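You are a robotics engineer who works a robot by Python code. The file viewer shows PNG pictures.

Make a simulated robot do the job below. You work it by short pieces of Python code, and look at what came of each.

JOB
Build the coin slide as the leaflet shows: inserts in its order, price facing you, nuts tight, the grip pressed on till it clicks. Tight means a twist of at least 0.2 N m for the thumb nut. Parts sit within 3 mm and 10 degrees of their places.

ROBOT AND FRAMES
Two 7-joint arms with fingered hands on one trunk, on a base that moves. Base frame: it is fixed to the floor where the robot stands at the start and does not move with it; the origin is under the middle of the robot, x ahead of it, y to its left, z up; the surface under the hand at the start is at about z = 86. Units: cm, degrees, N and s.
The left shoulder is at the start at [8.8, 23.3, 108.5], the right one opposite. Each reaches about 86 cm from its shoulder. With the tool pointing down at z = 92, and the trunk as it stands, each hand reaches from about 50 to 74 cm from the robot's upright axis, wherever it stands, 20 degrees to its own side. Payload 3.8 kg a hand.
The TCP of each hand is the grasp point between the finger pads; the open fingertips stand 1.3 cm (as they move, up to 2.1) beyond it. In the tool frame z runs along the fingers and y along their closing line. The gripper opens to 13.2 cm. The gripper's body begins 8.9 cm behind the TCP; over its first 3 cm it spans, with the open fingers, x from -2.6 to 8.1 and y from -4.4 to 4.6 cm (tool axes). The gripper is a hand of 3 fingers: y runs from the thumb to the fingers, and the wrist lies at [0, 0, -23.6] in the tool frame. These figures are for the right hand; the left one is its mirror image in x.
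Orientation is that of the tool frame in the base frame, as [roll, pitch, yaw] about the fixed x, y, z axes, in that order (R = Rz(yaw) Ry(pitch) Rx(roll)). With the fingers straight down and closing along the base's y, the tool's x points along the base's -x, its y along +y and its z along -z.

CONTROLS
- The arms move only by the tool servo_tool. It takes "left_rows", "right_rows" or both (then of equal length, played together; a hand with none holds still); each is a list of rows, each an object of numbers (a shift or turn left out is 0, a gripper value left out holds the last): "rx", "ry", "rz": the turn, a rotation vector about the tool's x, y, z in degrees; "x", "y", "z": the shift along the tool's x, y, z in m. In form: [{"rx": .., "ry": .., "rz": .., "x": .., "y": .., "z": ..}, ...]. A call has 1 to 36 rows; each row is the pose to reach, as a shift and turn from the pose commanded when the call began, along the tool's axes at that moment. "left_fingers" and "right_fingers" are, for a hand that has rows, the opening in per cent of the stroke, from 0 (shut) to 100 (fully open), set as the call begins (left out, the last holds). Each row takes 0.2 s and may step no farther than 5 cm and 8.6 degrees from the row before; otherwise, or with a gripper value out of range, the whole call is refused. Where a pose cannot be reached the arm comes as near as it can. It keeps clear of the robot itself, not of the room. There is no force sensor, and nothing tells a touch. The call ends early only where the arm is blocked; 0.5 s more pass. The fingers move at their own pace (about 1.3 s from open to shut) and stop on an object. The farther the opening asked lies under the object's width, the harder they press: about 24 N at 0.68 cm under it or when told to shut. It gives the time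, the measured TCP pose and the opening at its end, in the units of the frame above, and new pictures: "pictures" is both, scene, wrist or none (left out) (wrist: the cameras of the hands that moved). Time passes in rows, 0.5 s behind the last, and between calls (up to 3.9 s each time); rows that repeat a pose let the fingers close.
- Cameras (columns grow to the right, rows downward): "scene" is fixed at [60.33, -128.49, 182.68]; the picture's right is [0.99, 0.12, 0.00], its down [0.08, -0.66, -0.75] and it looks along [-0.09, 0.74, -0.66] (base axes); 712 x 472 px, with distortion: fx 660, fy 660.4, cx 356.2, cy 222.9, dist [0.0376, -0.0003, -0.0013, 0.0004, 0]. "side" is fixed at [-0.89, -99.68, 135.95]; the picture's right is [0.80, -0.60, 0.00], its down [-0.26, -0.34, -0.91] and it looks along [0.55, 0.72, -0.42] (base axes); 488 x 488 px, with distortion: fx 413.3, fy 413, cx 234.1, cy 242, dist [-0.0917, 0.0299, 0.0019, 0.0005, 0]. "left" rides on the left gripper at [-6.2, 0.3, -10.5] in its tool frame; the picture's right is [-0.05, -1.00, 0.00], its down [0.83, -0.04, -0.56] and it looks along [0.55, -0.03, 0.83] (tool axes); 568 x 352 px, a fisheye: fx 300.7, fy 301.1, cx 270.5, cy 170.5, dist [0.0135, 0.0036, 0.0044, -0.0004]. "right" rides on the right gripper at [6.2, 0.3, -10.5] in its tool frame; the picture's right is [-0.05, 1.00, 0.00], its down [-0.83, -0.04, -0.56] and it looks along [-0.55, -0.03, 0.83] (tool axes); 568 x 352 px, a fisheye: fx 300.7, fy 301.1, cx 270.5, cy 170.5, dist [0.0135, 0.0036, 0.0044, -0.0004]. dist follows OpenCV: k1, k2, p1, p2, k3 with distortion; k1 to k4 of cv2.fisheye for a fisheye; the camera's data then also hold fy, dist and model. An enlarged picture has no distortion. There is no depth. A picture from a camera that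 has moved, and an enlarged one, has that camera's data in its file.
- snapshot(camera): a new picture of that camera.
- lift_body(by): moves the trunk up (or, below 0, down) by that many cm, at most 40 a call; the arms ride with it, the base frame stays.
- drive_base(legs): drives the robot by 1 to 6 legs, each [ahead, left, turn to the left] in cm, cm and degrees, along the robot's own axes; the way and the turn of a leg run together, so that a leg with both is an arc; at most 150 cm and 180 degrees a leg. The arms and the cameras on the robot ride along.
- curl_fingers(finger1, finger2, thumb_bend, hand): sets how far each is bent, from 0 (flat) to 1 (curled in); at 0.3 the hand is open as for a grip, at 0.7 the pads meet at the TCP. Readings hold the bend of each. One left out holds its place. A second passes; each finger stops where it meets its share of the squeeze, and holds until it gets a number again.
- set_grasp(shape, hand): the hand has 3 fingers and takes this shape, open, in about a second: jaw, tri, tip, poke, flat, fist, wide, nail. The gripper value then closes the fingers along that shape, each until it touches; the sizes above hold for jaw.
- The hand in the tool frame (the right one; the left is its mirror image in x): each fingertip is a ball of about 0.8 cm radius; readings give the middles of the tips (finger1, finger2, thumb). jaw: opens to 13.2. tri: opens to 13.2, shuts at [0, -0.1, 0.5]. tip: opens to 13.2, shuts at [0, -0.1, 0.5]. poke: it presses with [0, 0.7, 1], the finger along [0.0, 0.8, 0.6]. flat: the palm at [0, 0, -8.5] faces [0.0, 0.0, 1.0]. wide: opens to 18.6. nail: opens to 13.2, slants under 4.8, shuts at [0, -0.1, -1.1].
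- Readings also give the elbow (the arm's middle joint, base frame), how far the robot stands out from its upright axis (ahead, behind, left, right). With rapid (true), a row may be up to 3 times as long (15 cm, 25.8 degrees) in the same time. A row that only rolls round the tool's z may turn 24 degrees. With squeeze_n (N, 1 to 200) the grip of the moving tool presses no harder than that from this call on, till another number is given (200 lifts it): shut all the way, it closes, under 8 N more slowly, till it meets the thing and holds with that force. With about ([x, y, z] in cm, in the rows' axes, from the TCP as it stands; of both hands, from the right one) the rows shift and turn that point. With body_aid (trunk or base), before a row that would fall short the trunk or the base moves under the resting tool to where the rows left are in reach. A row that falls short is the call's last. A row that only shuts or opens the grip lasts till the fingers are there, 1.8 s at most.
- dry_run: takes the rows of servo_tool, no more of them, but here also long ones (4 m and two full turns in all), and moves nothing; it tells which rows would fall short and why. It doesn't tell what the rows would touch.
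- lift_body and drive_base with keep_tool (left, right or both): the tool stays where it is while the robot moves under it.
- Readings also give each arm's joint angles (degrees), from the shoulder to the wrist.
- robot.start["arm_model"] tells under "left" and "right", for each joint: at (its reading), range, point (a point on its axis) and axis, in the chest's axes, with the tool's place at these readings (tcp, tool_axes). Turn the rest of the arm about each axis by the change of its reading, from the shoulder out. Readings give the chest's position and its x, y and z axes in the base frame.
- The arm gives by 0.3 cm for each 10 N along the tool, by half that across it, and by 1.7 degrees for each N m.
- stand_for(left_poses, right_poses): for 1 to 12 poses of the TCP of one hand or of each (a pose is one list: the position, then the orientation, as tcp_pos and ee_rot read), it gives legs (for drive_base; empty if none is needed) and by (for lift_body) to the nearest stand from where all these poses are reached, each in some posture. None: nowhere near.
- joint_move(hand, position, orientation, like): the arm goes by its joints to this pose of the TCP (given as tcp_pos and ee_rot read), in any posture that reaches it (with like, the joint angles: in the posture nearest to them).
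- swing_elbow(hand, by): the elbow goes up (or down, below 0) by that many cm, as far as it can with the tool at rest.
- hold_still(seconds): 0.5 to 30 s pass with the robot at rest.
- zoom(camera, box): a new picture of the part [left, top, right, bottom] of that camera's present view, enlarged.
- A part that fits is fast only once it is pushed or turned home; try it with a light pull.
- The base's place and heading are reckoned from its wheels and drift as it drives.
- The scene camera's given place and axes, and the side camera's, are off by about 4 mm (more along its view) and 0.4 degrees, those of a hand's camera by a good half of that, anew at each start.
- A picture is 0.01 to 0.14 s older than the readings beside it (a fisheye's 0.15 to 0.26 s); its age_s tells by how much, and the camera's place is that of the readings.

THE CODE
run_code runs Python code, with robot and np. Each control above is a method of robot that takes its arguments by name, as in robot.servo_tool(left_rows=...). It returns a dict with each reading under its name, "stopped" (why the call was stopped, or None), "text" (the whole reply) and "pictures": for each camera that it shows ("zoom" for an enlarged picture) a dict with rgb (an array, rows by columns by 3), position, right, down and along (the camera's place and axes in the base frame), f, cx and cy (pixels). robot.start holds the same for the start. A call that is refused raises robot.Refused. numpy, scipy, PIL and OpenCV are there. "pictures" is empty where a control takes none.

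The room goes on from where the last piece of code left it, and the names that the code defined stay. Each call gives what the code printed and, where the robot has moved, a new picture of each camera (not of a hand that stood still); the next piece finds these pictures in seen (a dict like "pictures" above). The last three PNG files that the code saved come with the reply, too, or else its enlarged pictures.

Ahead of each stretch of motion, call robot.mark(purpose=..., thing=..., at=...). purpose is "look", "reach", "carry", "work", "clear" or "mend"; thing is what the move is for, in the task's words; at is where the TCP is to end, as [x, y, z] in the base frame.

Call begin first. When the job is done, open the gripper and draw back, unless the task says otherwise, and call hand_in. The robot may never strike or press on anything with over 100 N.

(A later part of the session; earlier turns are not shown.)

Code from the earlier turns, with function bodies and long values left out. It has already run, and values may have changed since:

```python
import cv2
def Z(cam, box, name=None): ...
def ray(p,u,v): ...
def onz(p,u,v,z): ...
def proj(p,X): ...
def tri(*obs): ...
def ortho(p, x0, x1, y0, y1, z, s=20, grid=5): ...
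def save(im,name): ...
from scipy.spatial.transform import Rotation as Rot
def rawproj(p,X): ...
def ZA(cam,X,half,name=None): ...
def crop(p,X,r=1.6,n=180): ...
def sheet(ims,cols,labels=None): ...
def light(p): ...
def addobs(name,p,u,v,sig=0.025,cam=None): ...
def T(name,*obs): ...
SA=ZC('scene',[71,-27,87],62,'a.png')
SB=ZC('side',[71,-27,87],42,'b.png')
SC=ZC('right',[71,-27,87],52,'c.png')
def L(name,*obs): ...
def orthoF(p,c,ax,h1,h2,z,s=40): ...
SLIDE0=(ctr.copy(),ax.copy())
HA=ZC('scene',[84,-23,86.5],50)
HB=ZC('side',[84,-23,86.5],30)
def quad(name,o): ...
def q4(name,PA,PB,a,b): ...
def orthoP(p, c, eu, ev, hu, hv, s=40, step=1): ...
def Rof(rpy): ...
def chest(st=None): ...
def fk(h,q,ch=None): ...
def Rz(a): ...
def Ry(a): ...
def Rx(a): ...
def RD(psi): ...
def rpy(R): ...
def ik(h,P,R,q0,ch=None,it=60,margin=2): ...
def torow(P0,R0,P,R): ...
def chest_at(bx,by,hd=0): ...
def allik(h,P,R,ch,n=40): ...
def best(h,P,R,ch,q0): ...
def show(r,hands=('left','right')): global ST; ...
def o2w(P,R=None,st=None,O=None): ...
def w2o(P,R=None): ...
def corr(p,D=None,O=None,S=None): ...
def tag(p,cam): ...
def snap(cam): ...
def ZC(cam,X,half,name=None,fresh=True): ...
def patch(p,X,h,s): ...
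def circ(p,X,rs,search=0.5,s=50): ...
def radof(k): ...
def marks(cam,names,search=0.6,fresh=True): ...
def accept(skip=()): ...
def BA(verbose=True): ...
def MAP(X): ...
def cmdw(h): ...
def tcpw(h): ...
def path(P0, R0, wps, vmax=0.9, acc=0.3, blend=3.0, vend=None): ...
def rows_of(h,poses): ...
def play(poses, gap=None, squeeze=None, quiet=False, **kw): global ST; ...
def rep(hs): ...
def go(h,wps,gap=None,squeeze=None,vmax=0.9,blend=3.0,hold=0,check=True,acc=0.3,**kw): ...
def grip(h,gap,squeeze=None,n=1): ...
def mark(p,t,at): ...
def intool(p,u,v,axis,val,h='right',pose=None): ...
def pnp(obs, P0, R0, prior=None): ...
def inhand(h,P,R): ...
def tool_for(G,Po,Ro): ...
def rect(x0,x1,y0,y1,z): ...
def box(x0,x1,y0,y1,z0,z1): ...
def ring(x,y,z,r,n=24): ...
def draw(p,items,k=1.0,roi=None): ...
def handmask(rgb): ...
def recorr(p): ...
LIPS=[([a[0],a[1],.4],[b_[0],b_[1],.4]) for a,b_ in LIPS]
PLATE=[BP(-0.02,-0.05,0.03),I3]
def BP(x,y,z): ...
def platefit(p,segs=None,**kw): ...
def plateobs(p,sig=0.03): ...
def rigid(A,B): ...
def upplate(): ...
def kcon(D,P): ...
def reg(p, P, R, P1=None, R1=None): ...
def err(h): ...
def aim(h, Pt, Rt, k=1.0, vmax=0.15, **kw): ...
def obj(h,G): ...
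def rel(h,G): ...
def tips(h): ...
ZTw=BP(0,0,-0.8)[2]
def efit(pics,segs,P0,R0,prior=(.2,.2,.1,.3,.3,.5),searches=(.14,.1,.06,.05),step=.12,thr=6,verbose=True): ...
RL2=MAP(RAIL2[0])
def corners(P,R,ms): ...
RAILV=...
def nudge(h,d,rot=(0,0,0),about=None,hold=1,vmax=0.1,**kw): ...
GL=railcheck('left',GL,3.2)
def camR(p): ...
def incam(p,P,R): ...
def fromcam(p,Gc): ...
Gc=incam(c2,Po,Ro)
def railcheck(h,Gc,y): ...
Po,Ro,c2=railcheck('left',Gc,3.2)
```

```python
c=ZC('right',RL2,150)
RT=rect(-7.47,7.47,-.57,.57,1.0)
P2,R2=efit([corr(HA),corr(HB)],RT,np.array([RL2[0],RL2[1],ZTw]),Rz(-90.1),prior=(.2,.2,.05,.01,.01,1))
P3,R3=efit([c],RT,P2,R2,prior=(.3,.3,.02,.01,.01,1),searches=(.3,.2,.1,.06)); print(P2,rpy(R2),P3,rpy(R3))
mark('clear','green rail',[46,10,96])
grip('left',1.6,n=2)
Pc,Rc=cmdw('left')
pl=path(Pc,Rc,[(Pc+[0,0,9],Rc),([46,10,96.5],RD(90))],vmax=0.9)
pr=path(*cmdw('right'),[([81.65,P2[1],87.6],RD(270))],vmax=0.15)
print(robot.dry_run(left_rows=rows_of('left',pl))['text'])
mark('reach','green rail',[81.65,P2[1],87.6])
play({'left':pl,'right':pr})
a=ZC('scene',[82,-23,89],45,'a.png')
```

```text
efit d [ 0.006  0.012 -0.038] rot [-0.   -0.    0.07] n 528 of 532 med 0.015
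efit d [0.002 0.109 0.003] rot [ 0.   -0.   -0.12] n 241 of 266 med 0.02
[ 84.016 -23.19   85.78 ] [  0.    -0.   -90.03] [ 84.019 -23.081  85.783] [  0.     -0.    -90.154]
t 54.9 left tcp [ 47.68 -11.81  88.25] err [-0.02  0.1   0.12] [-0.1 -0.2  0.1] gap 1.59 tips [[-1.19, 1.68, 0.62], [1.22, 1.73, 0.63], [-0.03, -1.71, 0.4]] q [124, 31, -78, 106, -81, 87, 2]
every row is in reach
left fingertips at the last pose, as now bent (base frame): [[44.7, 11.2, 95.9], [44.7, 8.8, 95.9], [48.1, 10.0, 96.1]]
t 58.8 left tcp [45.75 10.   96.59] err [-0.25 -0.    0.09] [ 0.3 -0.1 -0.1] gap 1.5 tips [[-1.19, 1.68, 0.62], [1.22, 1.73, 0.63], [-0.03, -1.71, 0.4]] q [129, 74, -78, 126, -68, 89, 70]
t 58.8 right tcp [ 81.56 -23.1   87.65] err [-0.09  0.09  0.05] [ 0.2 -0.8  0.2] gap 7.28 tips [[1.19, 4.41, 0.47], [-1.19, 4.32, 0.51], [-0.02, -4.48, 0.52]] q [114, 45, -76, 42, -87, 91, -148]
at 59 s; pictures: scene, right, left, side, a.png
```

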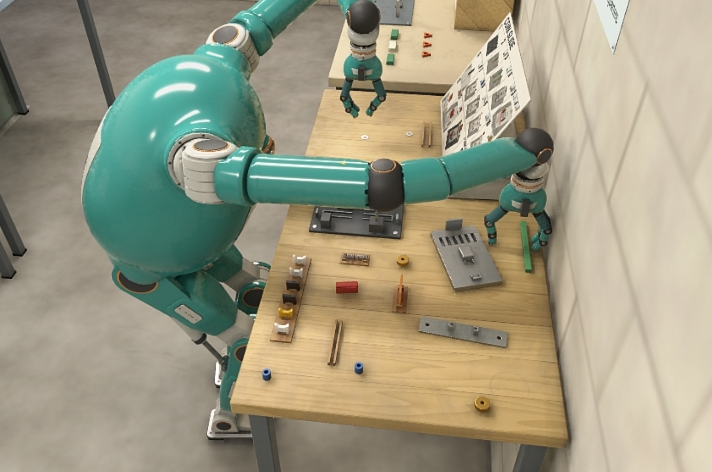

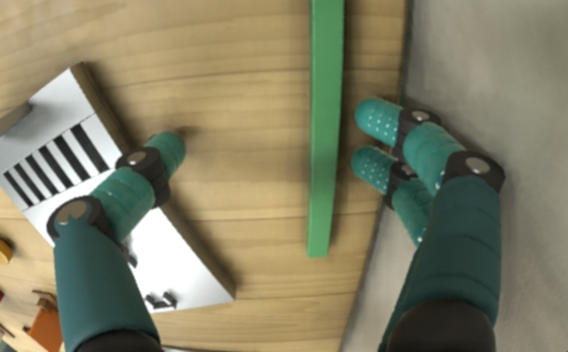

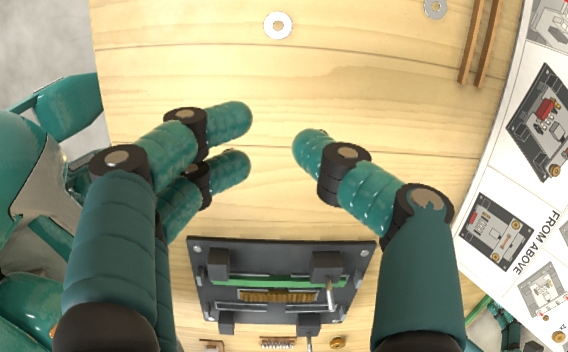

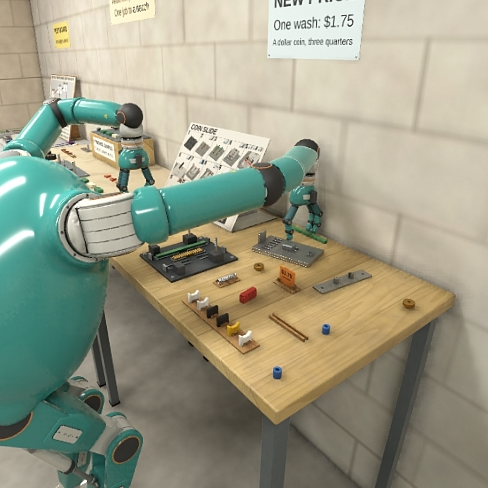

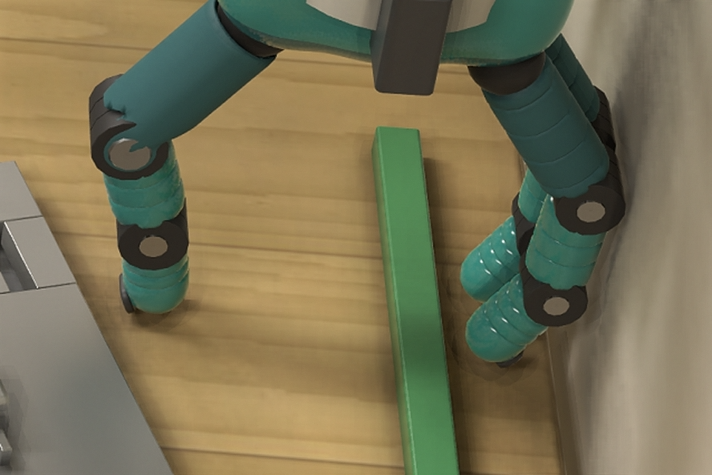

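```python
a=Z('side',[172,120,272,220]); b=Z('left',[450,180,545,280]); d=Z('side',[235,145,270,180])
save(np.hstack([a['rgb'],d['rgb']]),'a.png'); save(np.rot90(b['rgb'],1).copy(),'b.png')
grip('right',0,squeeze=6,n=8)
```

```text
t 63.0 right tcp [ 81.66 -23.23  87.53] err [ 0.01 -0.04 -0.07] [0.1 0.  0.1] gap 0.83 tips [[1.21, 1.27, 0.49], [-1.16, 1.19, 0.51], [0.07, -1.22, 0.37]] q [114, 45, -76, 41, -87, 92, -149]
at 63 s; pictures: scene, right, side, a.png, b.png
```

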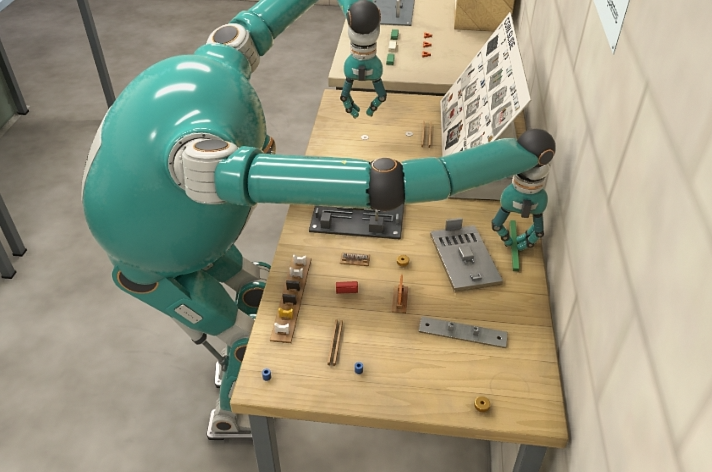

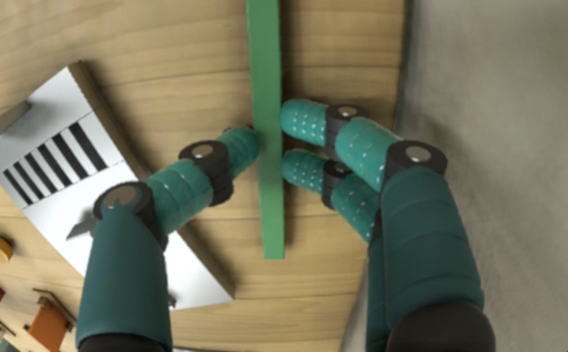

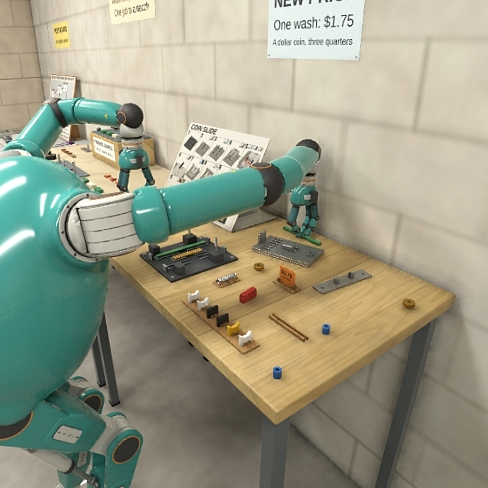

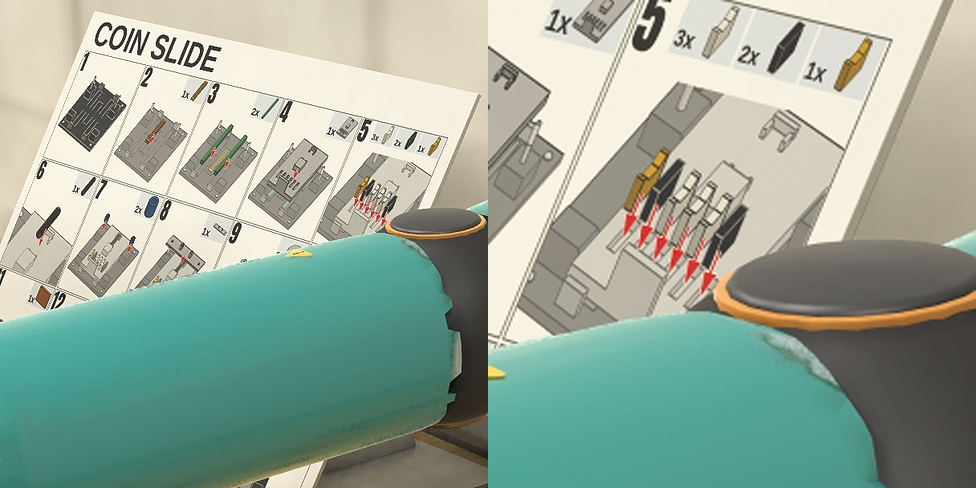

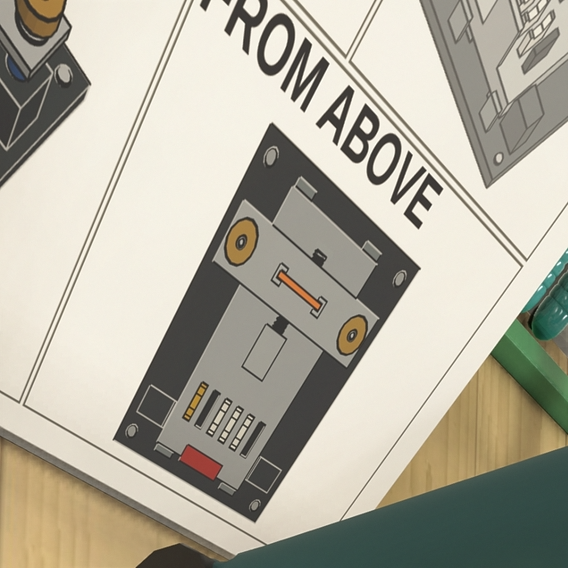

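```python
mark('carry','green rail',BP(0,-3.2,1.7))
Pc,Rc=cmdw('right'); Rt=PLATE[1]@RD(180); Pt=BP(0,-3.2,1.72+1.2)
go('right',[(Pc+[0,0,1.5],Rc,0.2),(Pc+[-1.5,0,6],Rc),([73,-22,96.6],RD(260)),(Pt+[0,0,7.2],Rt),(Pt,Rt,0.35)],hold=3)
c=ZC('right',BP(0,-3.2,1),170); c2=reg(c,*platefit(c,searches=(.3,.2,.14,.1,.06,.05)))
b1=ZC('side',BP(-5.5,-3.2,1),14); b2=ZC('side',BP(5.5,-3.2,1),14)
Po,Ro=efit([c2,b1,b2],RAILV,BP(0,-3.2,1.2),PLATE[1],prior=(.2,.2,.2,4,1,1),searches=(.25,.2,.14,.1,.06,.05),thr=2)
corners(Po,Ro,[[7.5,0,0],[-7.5,0,0]]); print(rpy(PLATE[1].T@Ro))
save(np.hstack([draw(p,[(RAILV,Po,Ro,(0,0,255))],488/p['rgb'].shape[0]) for p in (b1,b2,c2)]),'a.png')
```

```text
t 67.9 right tcp [ 47.7  -18.41  89.57] err [-0.03 -0.19  0.03] [-0.1  0.2  0.3] gap 0.82 tips [[1.21, 1.27, 0.49], [-1.16, 1.19, 0.51], [0.07, -1.22, 0.37]] q [120, 70, -78, 134, -77, 84, 10]
efit d [-0.001 -0.142  0.063] rot [-0.02 -0.19  0.04] n 622 of 1294 med 0.021
efit d [-0.031 -0.042 -0.066] rot [-0.98  0.46 -0.48] n 516 of 1275 med 0.016
   [7.5, 0, 0] [ 7.47 -3.31  1.07]
   [-7.5, 0, 0] [-7.53 -3.18  1.19]
[-0.983  0.455 -0.48 ]
at 68 s; pictures: scene, right, side, a.png
```

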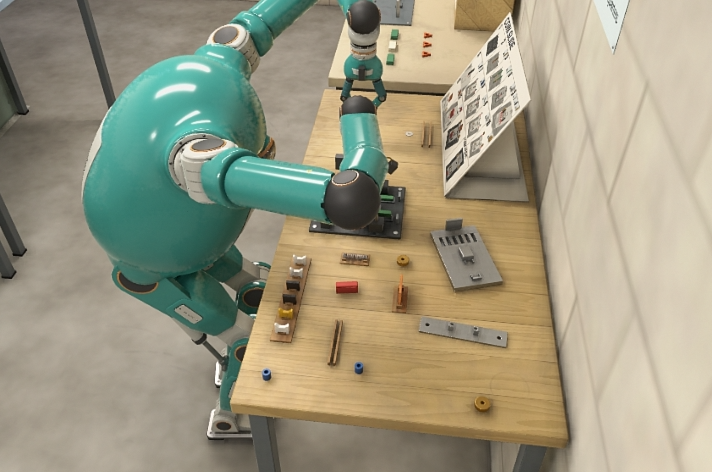

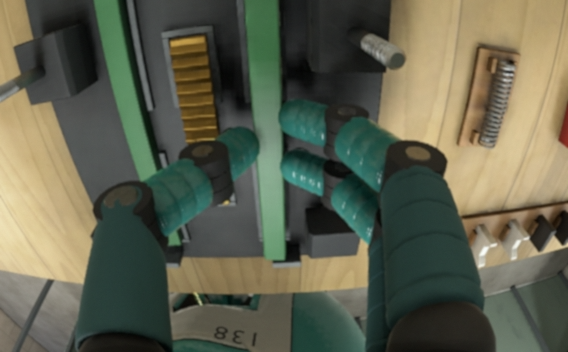

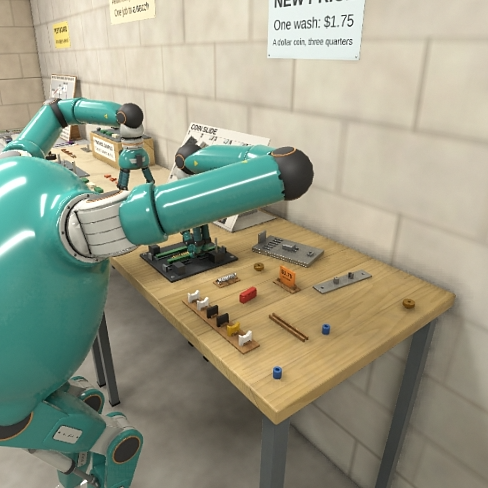

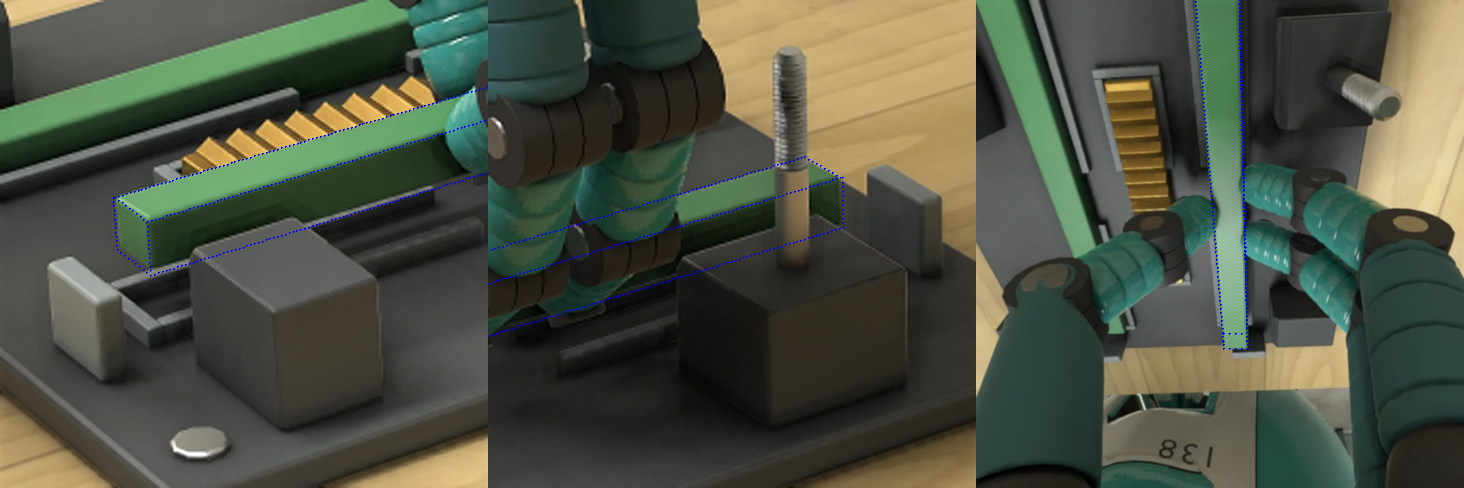

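```python
Gc=incam(c2,Po,Ro)
Pc,Rc=cmdw('right'); Rn=Rot.from_rotvec(np.radians([0,-0.3,0.45])).as_matrix()@Rc
go('right',[(Pc+[0.02,0.045,-0.4],Rn),(Pc+[0.02,0.045,-1.12],Rn)],vmax=0.06,blend=0.1,check=False,hold=2)
Po,Ro,c2=railcheck('right',Gc,-3.2)
```

```text
t 69.4 right tcp [ 47.77 -18.36  88.67] err [ 0.02 -0.18  0.25] [ 0.1 -0.1 -0.2] gap 0.83 tips [[1.21, 1.27, 0.49], [-1.22, 1.27, 0.42], [-0.06, -1.21, 0.29]] q [119, 69, -79, 134, -80, 83, 11]
efit d [ 0.044 -0.063  0.002] rot [ 0.06 -0.07 -0.14] n 690 of 1294 med 0.015
   [7.5, 0, 0] [ 7.61 -3.23  0.32]
   [-7.5, 0, 0] [-7.39 -3.15  0.27]
efit d [-0.116 -0.009  0.078] rot [0.6  0.04 0.58] n 466 of 1275 med 0.012
   [7.5, 0, 0] [ 7.49 -3.16  0.39]
   [-7.5, 0, 0] [-7.51 -3.24  0.36]
[-0.443 -0.128  0.303]
at 69 s; pictures: scene, right, side, a.png
```

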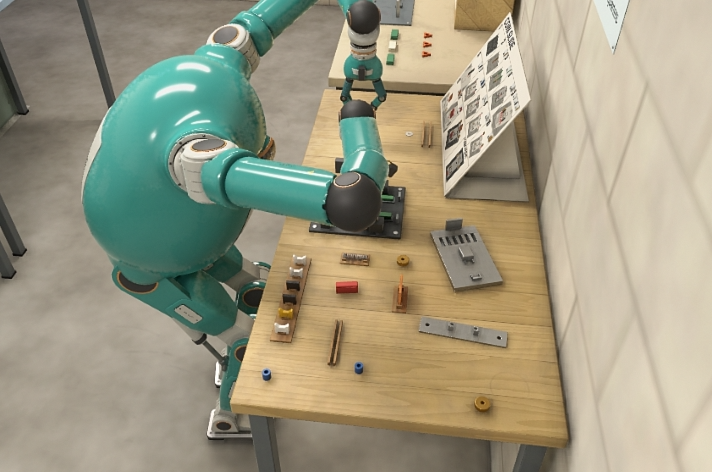

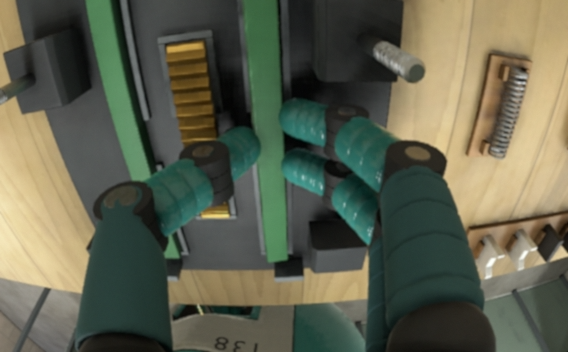

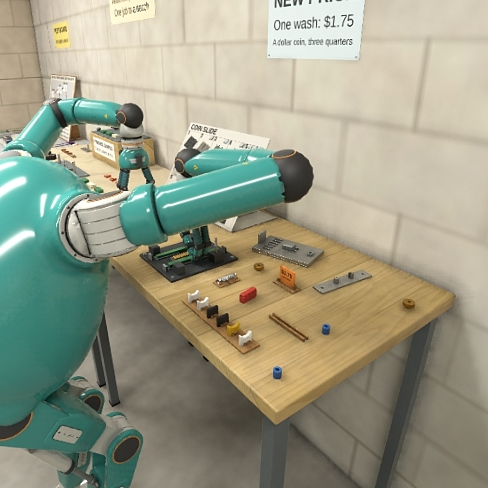

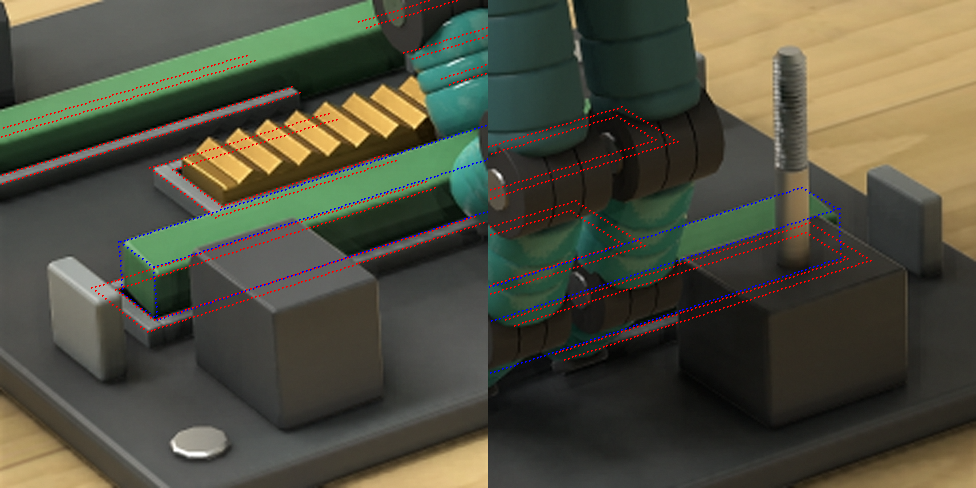

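```python
l=ZC('left',BP(0,-3.2,1),60); l2_=reg(l,*platefit(l,searches=(.3,.2,.14,.1,.06,.05)))
b1=ZC('side',BP(-7,-3.2,.7),7); cc=ZC('right',BP(-6,-3.2,1),45); 
Pb,Rb=platefit(ZC('right',BP(0,-3.2,1),170),searches=(.3,.2,.14,.1,.06,.05)); cc=reg(cc,Pb,Rb); cf=reg(ZC('right',BP(4,-3.2,1),60),Pb,Rb)
save(np.hstack([cv2.resize(b1['rgb'],(568,568)),l['rgb']]),'a.png')
save(np.hstack([draw(p,[(RT,BP(0,-3.2,.35),PLATE[1],(0,0,255)),(LIPS,*PLATE,(255,0,0))]) for p in (cc,cf)]),'b.png')
```

```text
efit d [ 0.065 -0.241 -0.045] rot [-0.14  0.02 -0.01] n 722 of 1294 med 0.009
efit d [ 0.044 -0.063  0.002] rot [ 0.07 -0.07 -0.14] n 691 of 1294 med 0.015
at 69 s; pictures: a.png, b.png
```

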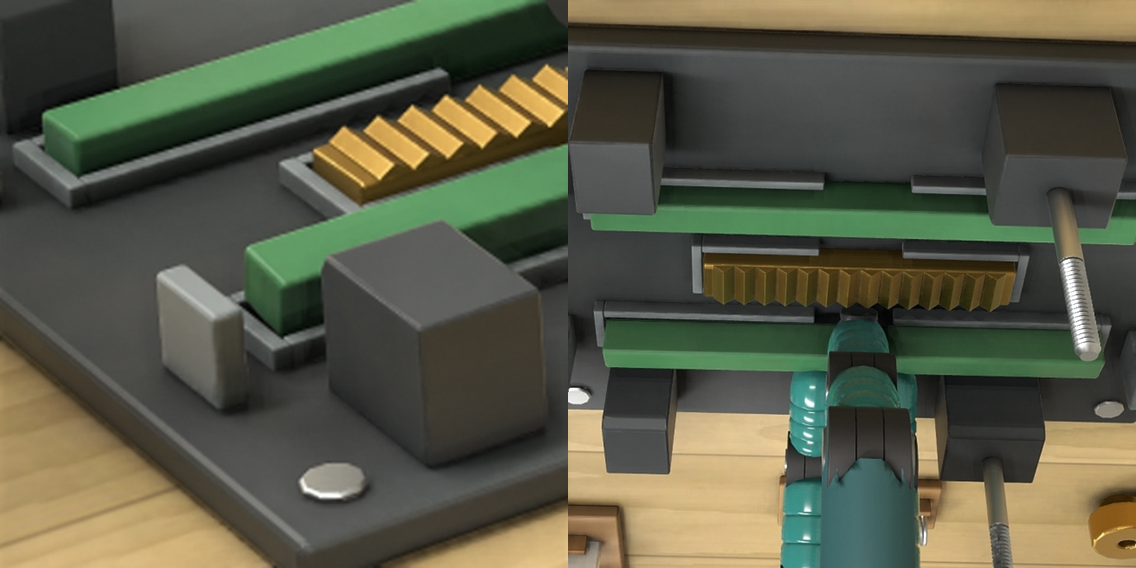

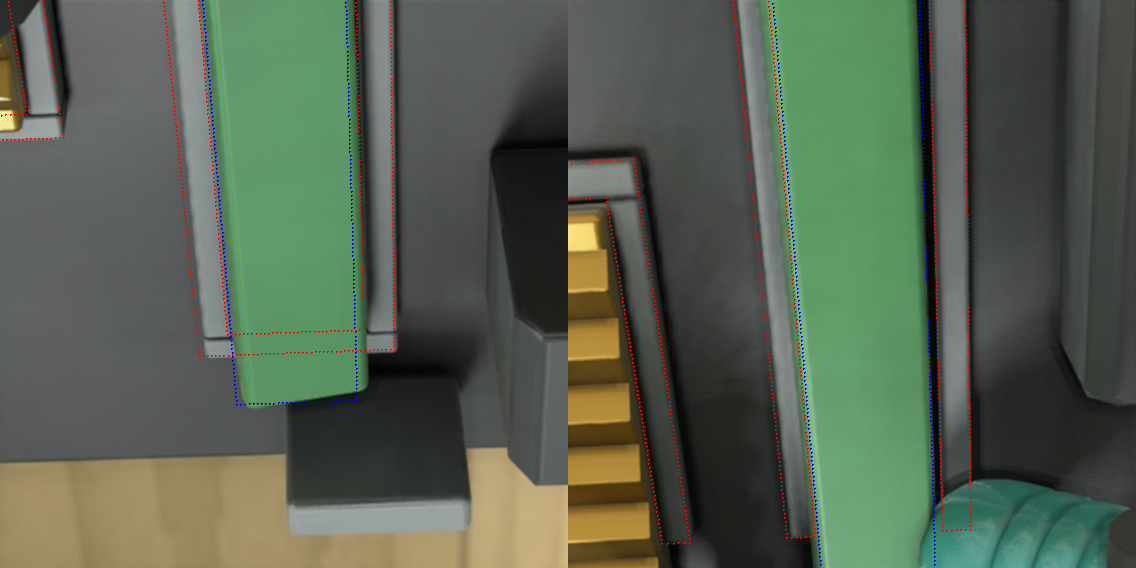

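```python
mark('mend','green rail',BP(0,-3.3,1.8))
Pc,Rc=cmdw('right'); Rn=Rz(-0.25)@Rc
play({'right':[(Pc+[0,0,0.25],Rc),(Pc+[-0.02,-0.09,0.3],Rn),(Pc+[-0.03,-0.18,0.25],Rn),(Pc+[-0.03,-0.18,0.1],Rn),(Pc+[-0.03,-0.17,0.0],Rn),(Pc+[-0.03,-0.17,0.0],Rn),(Pc+[-0.03,-0.17,0.0],Rn)]})
l=ZC('left',BP(0,-3.2,1),60); b1=ZC('side',BP(-7,-3.2,.7),7)
save(np.hstack([cv2.resize(b1['rgb'],(568,568)),l['rgb']]),'a.png')
```

```text
t 70.9 right tcp [ 47.66 -18.29  88.34] err [-0.06  0.06 -0.08] [0.  0.  0.1] gap 0.82 tips [[1.21, 1.27, 0.49], [-1.2, 1.27, 0.42], [-0.04, -1.25, 0.46]] q [119, 69, -79, 135, -80, 83, 11]
at 71 s; pictures: scene, side, a.png
```

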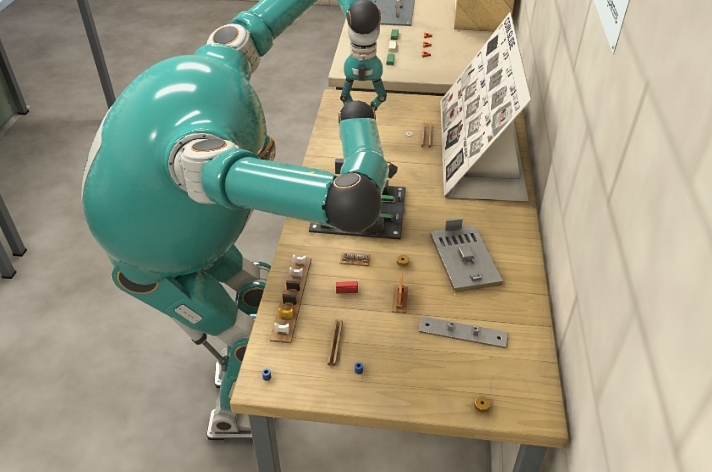

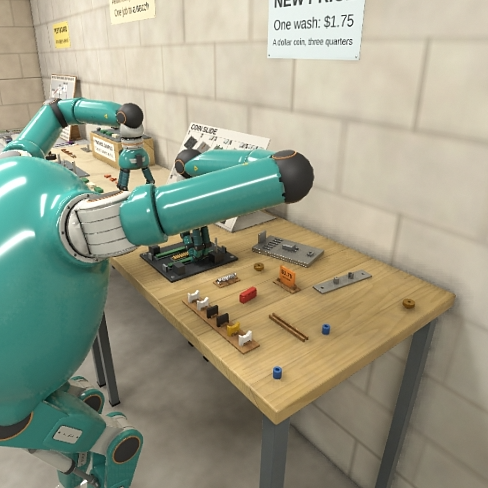

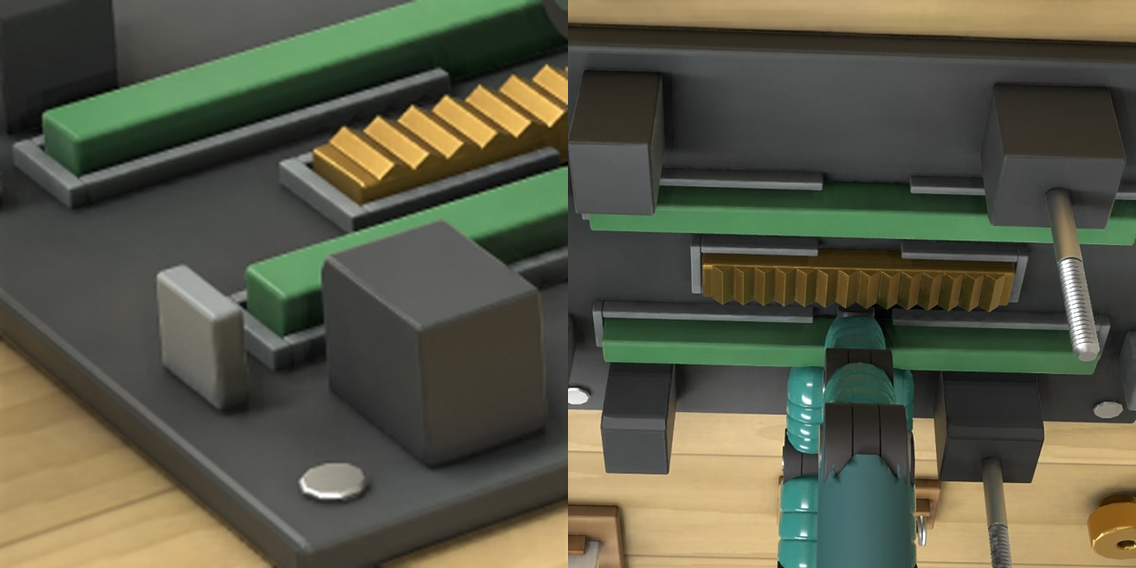

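```python
mark('clear','green rail',BP(0,-3.3,5))
Pc,Rc=cmdw('right')
play({'right':[(Pc,Rc)]*3+[(Pc+[0,0.1,dz],Rc) for dz in(0.3,1.2,2.8)]},{'right':1.6},quiet=True)
S0=MAP(SLIDE0[0]); Sy=np.degrees(np.arctan2(SLIDE0[1][1],SLIDE0[1][0])); Sax=Rz(Sy)@[1,0,0]; Rs=RD(180+Sy)
Pg=np.array([S0[0],S0[1],ZTw+1.55])+0.2*Sax-Rs@[0,-0.05,0]
mark('reach','slide',Pg)
go('right',[(Pc+[0.5,0,8.8],Rc),(Pg+[-2,1,9.5],Rs),(Pg+[0,0,3],Rs,0.4)],gap=11.7,hold=3,acc=0.4)
SLIDEM=rect(-8.47,8.47,-4.96,4.96,1.2)+[s for y in(-3.5,-2.1,-.7,.7,2.1,3.5) for s in rect(-6.18,-3.42,y-.38,y+.38,1.2)]
c=ZC('right',S0,170)
Ps,Rs_=efit([corr(SA),corr(SB),corr(SC)],SLIDEM,np.array([S0[0],S0[1],ZTw]),Rz(Sy),prior=(.2,.2,.1,.1,.1,.5))
P3,R3=efit([c],SLIDEM,Ps,Rs_,prior=(.3,.3,.2,.1,.1,.5),searches=(.3,.2,.1,.06)); print(Ps,rpy(Rs_),P3,rpy(R3))
b=ZC('side',BP(0,0,0),30)
save(np.hstack([draw(c,[(SLIDEM,P3,R3,(255,0,0))]),draw(b,[(RT,BP(0,y,0),PLATE[1],(255,0,0)) for y in(3.2,-3.2)],568/488)]),'a.png')
```

```text
t 77.1 right tcp [ 71.42 -28.39  90.44] err [0.07 0.   0.07] [-0.1 -0.  -0.1] gap 11.6 tips [[1.23, 6.72, 0.51], [-1.24, 6.64, 0.55], [-0.01, -6.8, 0.44]] q [118, 71, -85, 85, -77, 87, 31]
efit d [-0.038  0.003 -0.004] rot [ 0.08 -0.2  -0.22] n 2251 of 2382 med 0.019
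efit d [-0.057 -0.009 -0.004] rot [-0.03  0.02  0.02] n 642 of 794 med 0.012
[ 71.299 -28.18   85.813] [  0.22    0.014 -72.091] [ 71.242 -28.189  85.809] [  0.189  -0.011 -72.076]
at 77 s; pictures: scene, right, side, a.png
```

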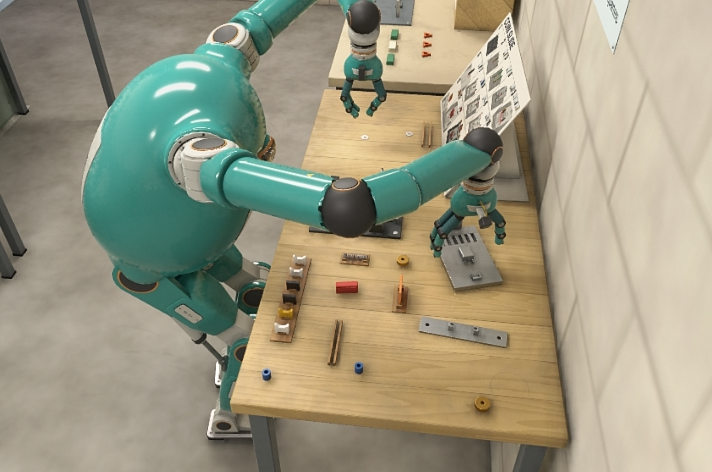

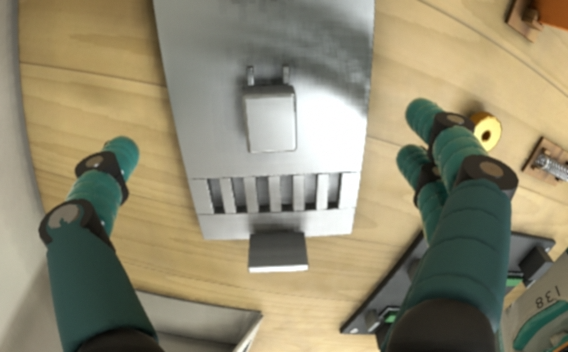

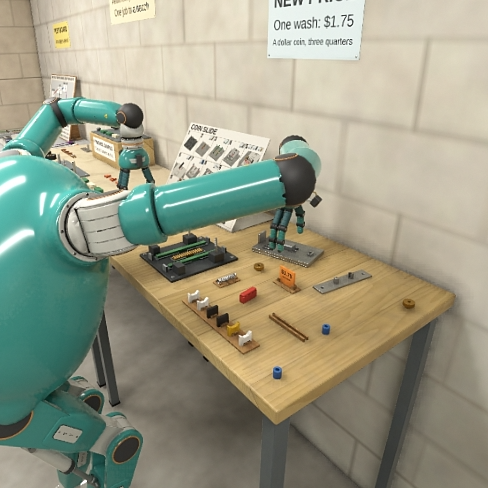

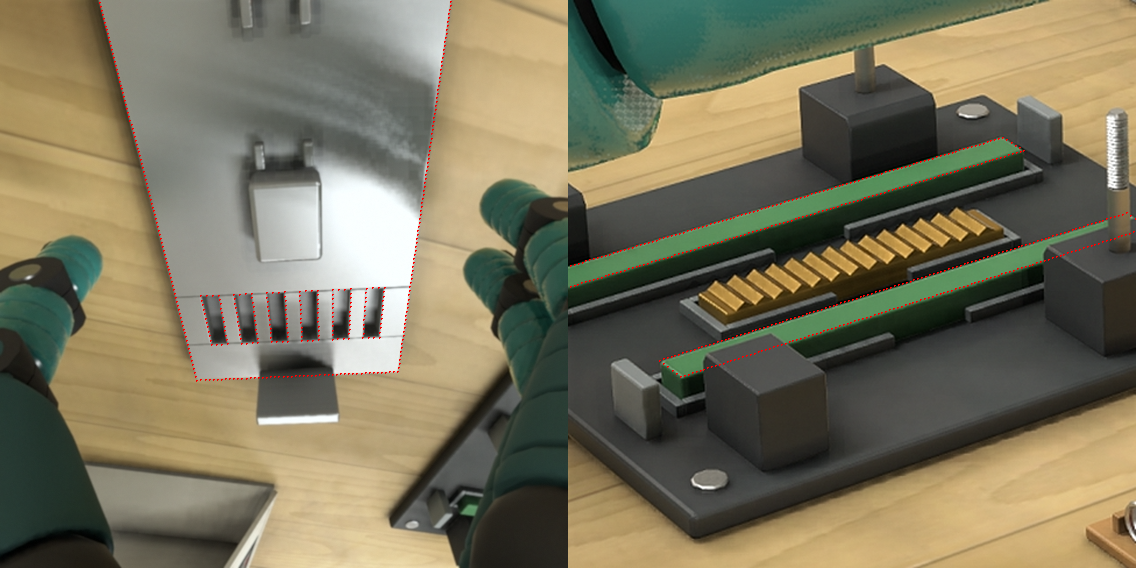

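```python
Sy=-72.08; Sax=Rz(Sy)@[1,0,0]; Rs=RD(180+Sy); Pg=np.array([Ps[0],Ps[1],ZTw+1.5])+0.2*Sax-Rs@[0,-0.05,0]
go('right',[(Pg,Rs)],vmax=0.2,check=False)
grip('right',0,squeeze=18,n=3)
mark('carry','slide',BP(0.2,0,2.55))
play({'right':[(Pg+[0,0,dz],Rs) for dz in (0.2,0.6,1.2,1.9,2.4,2.5,2.5)]})
c=ZC('right',S0+[0,0,2.5],170); b=ZC('side',S0+[0,0,2.5],42); a=ZC('scene',S0+[0,0,2.5],60)
Po,Ro=efit([c,b,a],SLIDEM,Ps+[0,0,2.4],Rs_,prior=(.3,.3,.3,3,3,1),searches=(.3,.2,.1,.06)); print(Po,rpy(Ro))
save(np.hstack([draw(c,[(SLIDEM,Po,Ro,(255,0,0))]),draw(b,[(SLIDEM,Po,Ro,(255,0,0))],568/488)]),'a.png')
```

```text
t 78.4 right tcp [ 71.45 -28.28  87.25] err [ 0.14  0.11 -0.07] [-0.1  0.1  0.1] gap 11.61 tips [[1.23, 6.72, 0.51], [-1.16, 6.7, 0.52], [-0.01, -6.8, 0.44]] q [114, 70, -86, 86, -79, 84, 31]
t 79.5 right tcp [ 71.45 -28.42  87.36] err [ 0.14 -0.03  0.04] [-0.1  0.2  0.2] gap 9.87 tips [[1.21, 5.74, 0.48], [-1.21, 5.7, 0.49], [0.04, -5.82, 0.39]] q [115, 70, -86, 86, -79, 84, 31]
t 81.0 right tcp [ 71.33 -28.39  89.83] err [ 0.02 -0.    0.01] [-0.1  0.1  0.2] gap 9.41 tips [[1.18, 5.46, 0.51], [-1.19, 5.53, 0.52], [0.07, -5.58, 0.44]] q [117, 71, -84, 85, -78, 87, 31]
efit d [ 0.117  0.034 -0.148] rot [-0.73 -0.4  -0.06] n 1544 of 2382 med 0.018
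[ 71.416 -28.146  88.065] [  0.374  -0.806 -72.152]
at 81 s; pictures: scene, right, side, a.png
```

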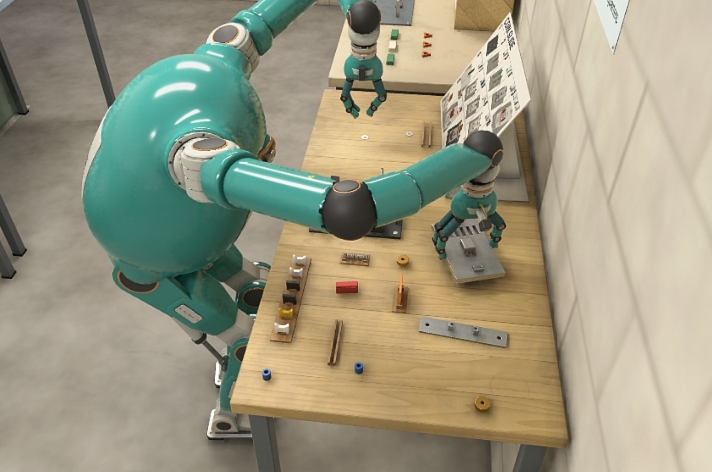

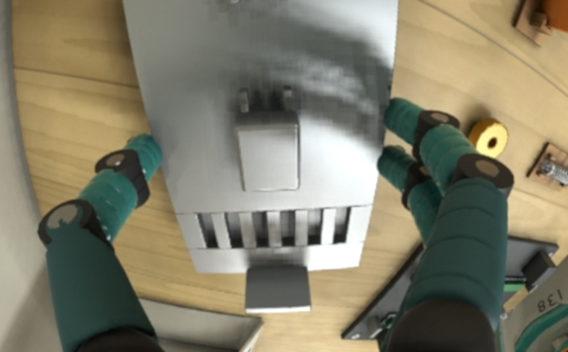

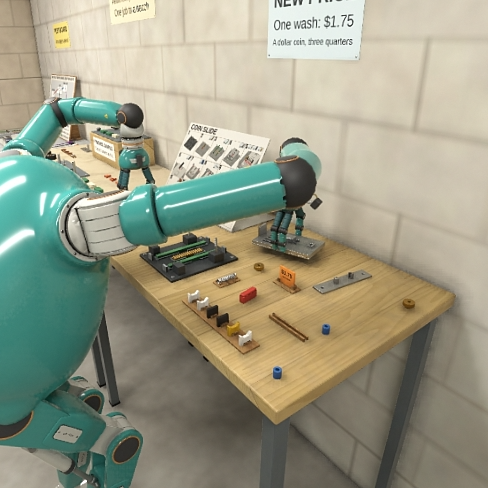

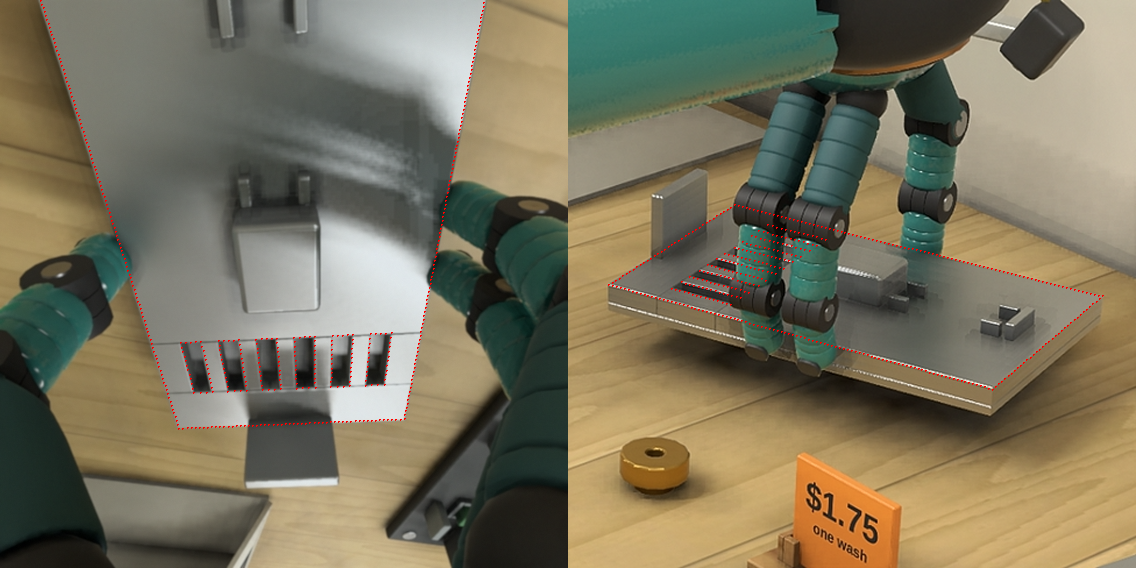

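```python
def incmd(h,P,R):
    Pt,Rt=cmdw(h); return Rt.T@(P-Pt),Rt.T@R
GS=incmd('right',Po,Ro); print(GS[0],rpy(GS[1]))
Pt,Rt=tool_for(GS,BP(0,0,2.7),PLATE[1]); Pc,Rc=cmdw('right')
go('right',[(Pc+[-1,0.5,7],Rc),(Pt+[0,0,6.2],Rt),(Pt,Rt,0.3)],vmax=0.7,acc=0.2,blend=2.5,hold=3)
c=ZC('right',BP(0,0,3),170); b=ZC('side',BP(0,0,3),42); l=ZC('left',BP(0,0,3),75)
POSTS=[s for y in(1,-1) for s in rect(3.0,6.0,y*5.25,y*8.05,2.3)+rect(-7.5,-5.5,y*5.25,y*8.0,2.3)]+rect(-10,10,-8.75,8.75,0)
save(np.hstack([draw(p,[(SLIDEM,BP(0,0,2.7),PLATE[1],(0,0,255)),(POSTS,*PLATE,(255,0,0))],488/p['rgb'].shape[0]) for p in (c,b,l)]),'a.png')
```

```text
[-0.196 -0.172  1.752] [-179.626    0.806    0.072]
t 85.9 right tcp [ 48.14 -15.12  91.08] err [0.18 0.06 0.01] [ 0.1 -0.1  0. ] gap 9.41 tips [[1.18, 5.46, 0.51], [-1.19, 5.53, 0.52], [0.07, -5.58, 0.44]] q [122, 63, -77, 128, -75, 85, 11]
at 86 s; pictures: scene, right, side, a.png
```

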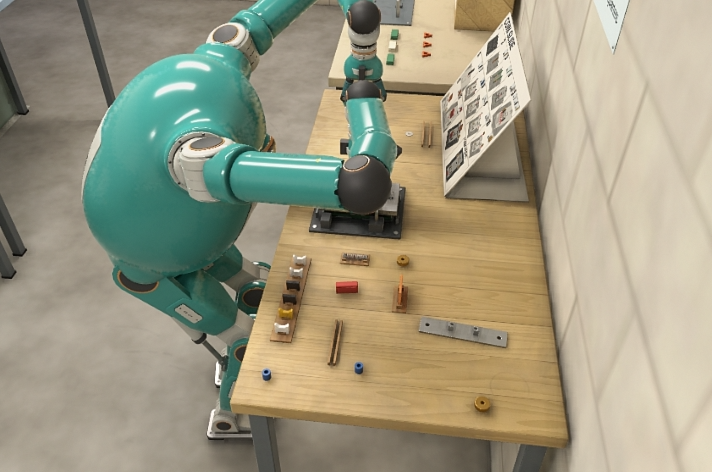

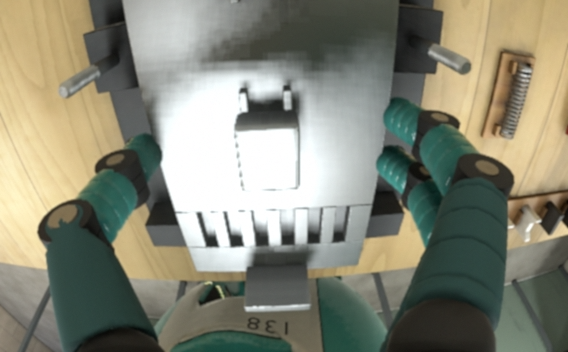

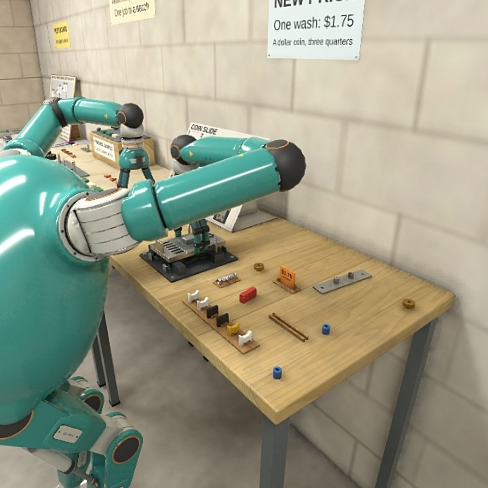

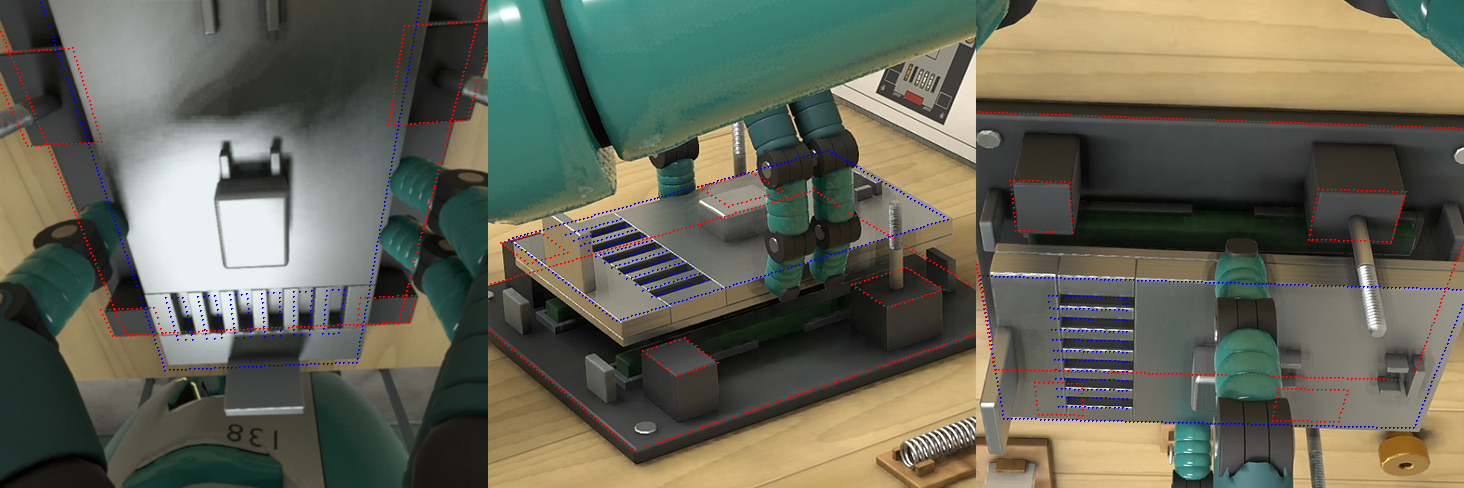

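```python
a=ZC('scene',BP(0,-3,3),55)
Pb,Rb=efit([l],POSTS,*PLATE,prior=(.2,.2,.2,.15,.15,.2),searches=(.25,.2,.14,.1,.06)); l_=reg(l,Pb,Rb)
Pb,Rb=efit([c],POSTS,*PLATE,prior=(.15,.15,.15,.15,.15,.2),searches=(.25,.2,.14,.1,.06)); c_=reg(c,Pb,Rb)
for pics in([b,l_,a],[b,l_,a,c_]):
    Po,Ro=efit(pics,SLIDEM,BP(0,0,2.7),PLATE[1],prior=(.3,.3,.3,1,1,1),searches=(.25,.2,.1,.06)); corners(Po,Ro,[[8.5,0,0],[-8.5,0,0]])
```

```text
efit d [ 0.089 -0.131 -0.047] rot [0.07 0.01 0.11] n 343 of 966 med 0.01
efit d [-0.05  -0.157  0.025] rot [ 0.01  0.18 -0.02] n 359 of 966 med 0.022
efit d [ 0.207 -0.077 -0.06 ] rot [-0.56 -0.64 -0.18] n 1412 of 2382 med 0.021
   [8.5, 0, 0] [ 8.71 -0.1   2.73]
   [-8.5, 0, 0] [-8.29 -0.05  2.54]
efit d [ 0.218 -0.06  -0.068] rot [-0.5  -0.63 -0.07] n 1983 of 3176 med 0.02
   [8.5, 0, 0] [ 8.72 -0.07  2.73]
   [-8.5, 0, 0] [-8.28 -0.05  2.54]
at 86 s; pictures: 371_zoom.png
```

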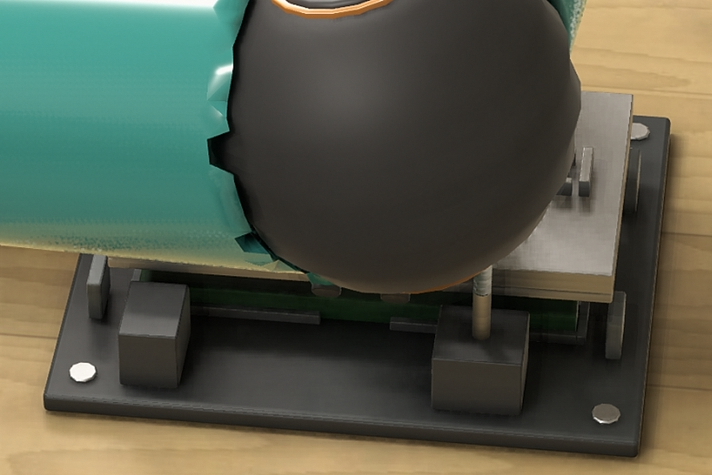

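```python
GS=incmd('right',Po,Ro)
P1_,R1_=tool_for(GS,BP(0,0,2.45),PLATE[1]); P2_,_=tool_for(GS,BP(0,0,1.75),PLATE[1])
go('right',[(P1_,R1_),(P2_,R1_)],vmax=0.08,blend=0.1,check=False,hold=1)
def slidecheck(z):
    b=ZC('side',BP(0,0,2),42); l=ZC('left',BP(0,0,2),75); a=ZC('scene',BP(0,-3,2),55)
    l_=reg(l,*efit([l],POSTS,*PLATE,prior=(.2,.2,.2,.15,.15,.2),searches=(.25,.2,.14,.1,.06)))
    Po,Ro=efit([b,l_,a],SLIDEM,BP(0,0,z),PLATE[1],prior=(.3,.3,.3,1,1,1),searches=(.25,.2,.1,.06)); corners(Po,Ro,[[8.5,0,0],[-8.5,0,0]])
    save(np.hstack([draw(p,[(SLIDEM,Po,Ro,(0,0,255))],488/p['rgb'].shape[0]) for p in (b,l_)]),'a.png'); return Po,Ro
Po,Ro=slidecheck(1.75)
```

```text
t 87.0 right tcp [ 47.78 -15.18  90.19] err [ 0.02 -0.04  0.01] [-0.  -0.1 -0.1] gap 9.41 tips [[1.18, 5.46, 0.51], [-1.19, 5.53, 0.52], [0.07, -5.58, 0.44]] q [121, 63, -78, 129, -76, 84, 12]
efit d [ 0.068 -0.152 -0.025] rot [-0.02  0.03  0.08] n 381 of 966 med 0.011
efit d [-0.117 -0.204  0.055] rot [-0.18 -0.27  0.51] n 1331 of 2382 med 0.022
   [8.5, 0, 0] [ 8.38 -0.13  1.85]
   [-8.5, 0, 0] [-8.62 -0.28  1.76]
at 87 s; pictures: scene, right, side, a.png
```

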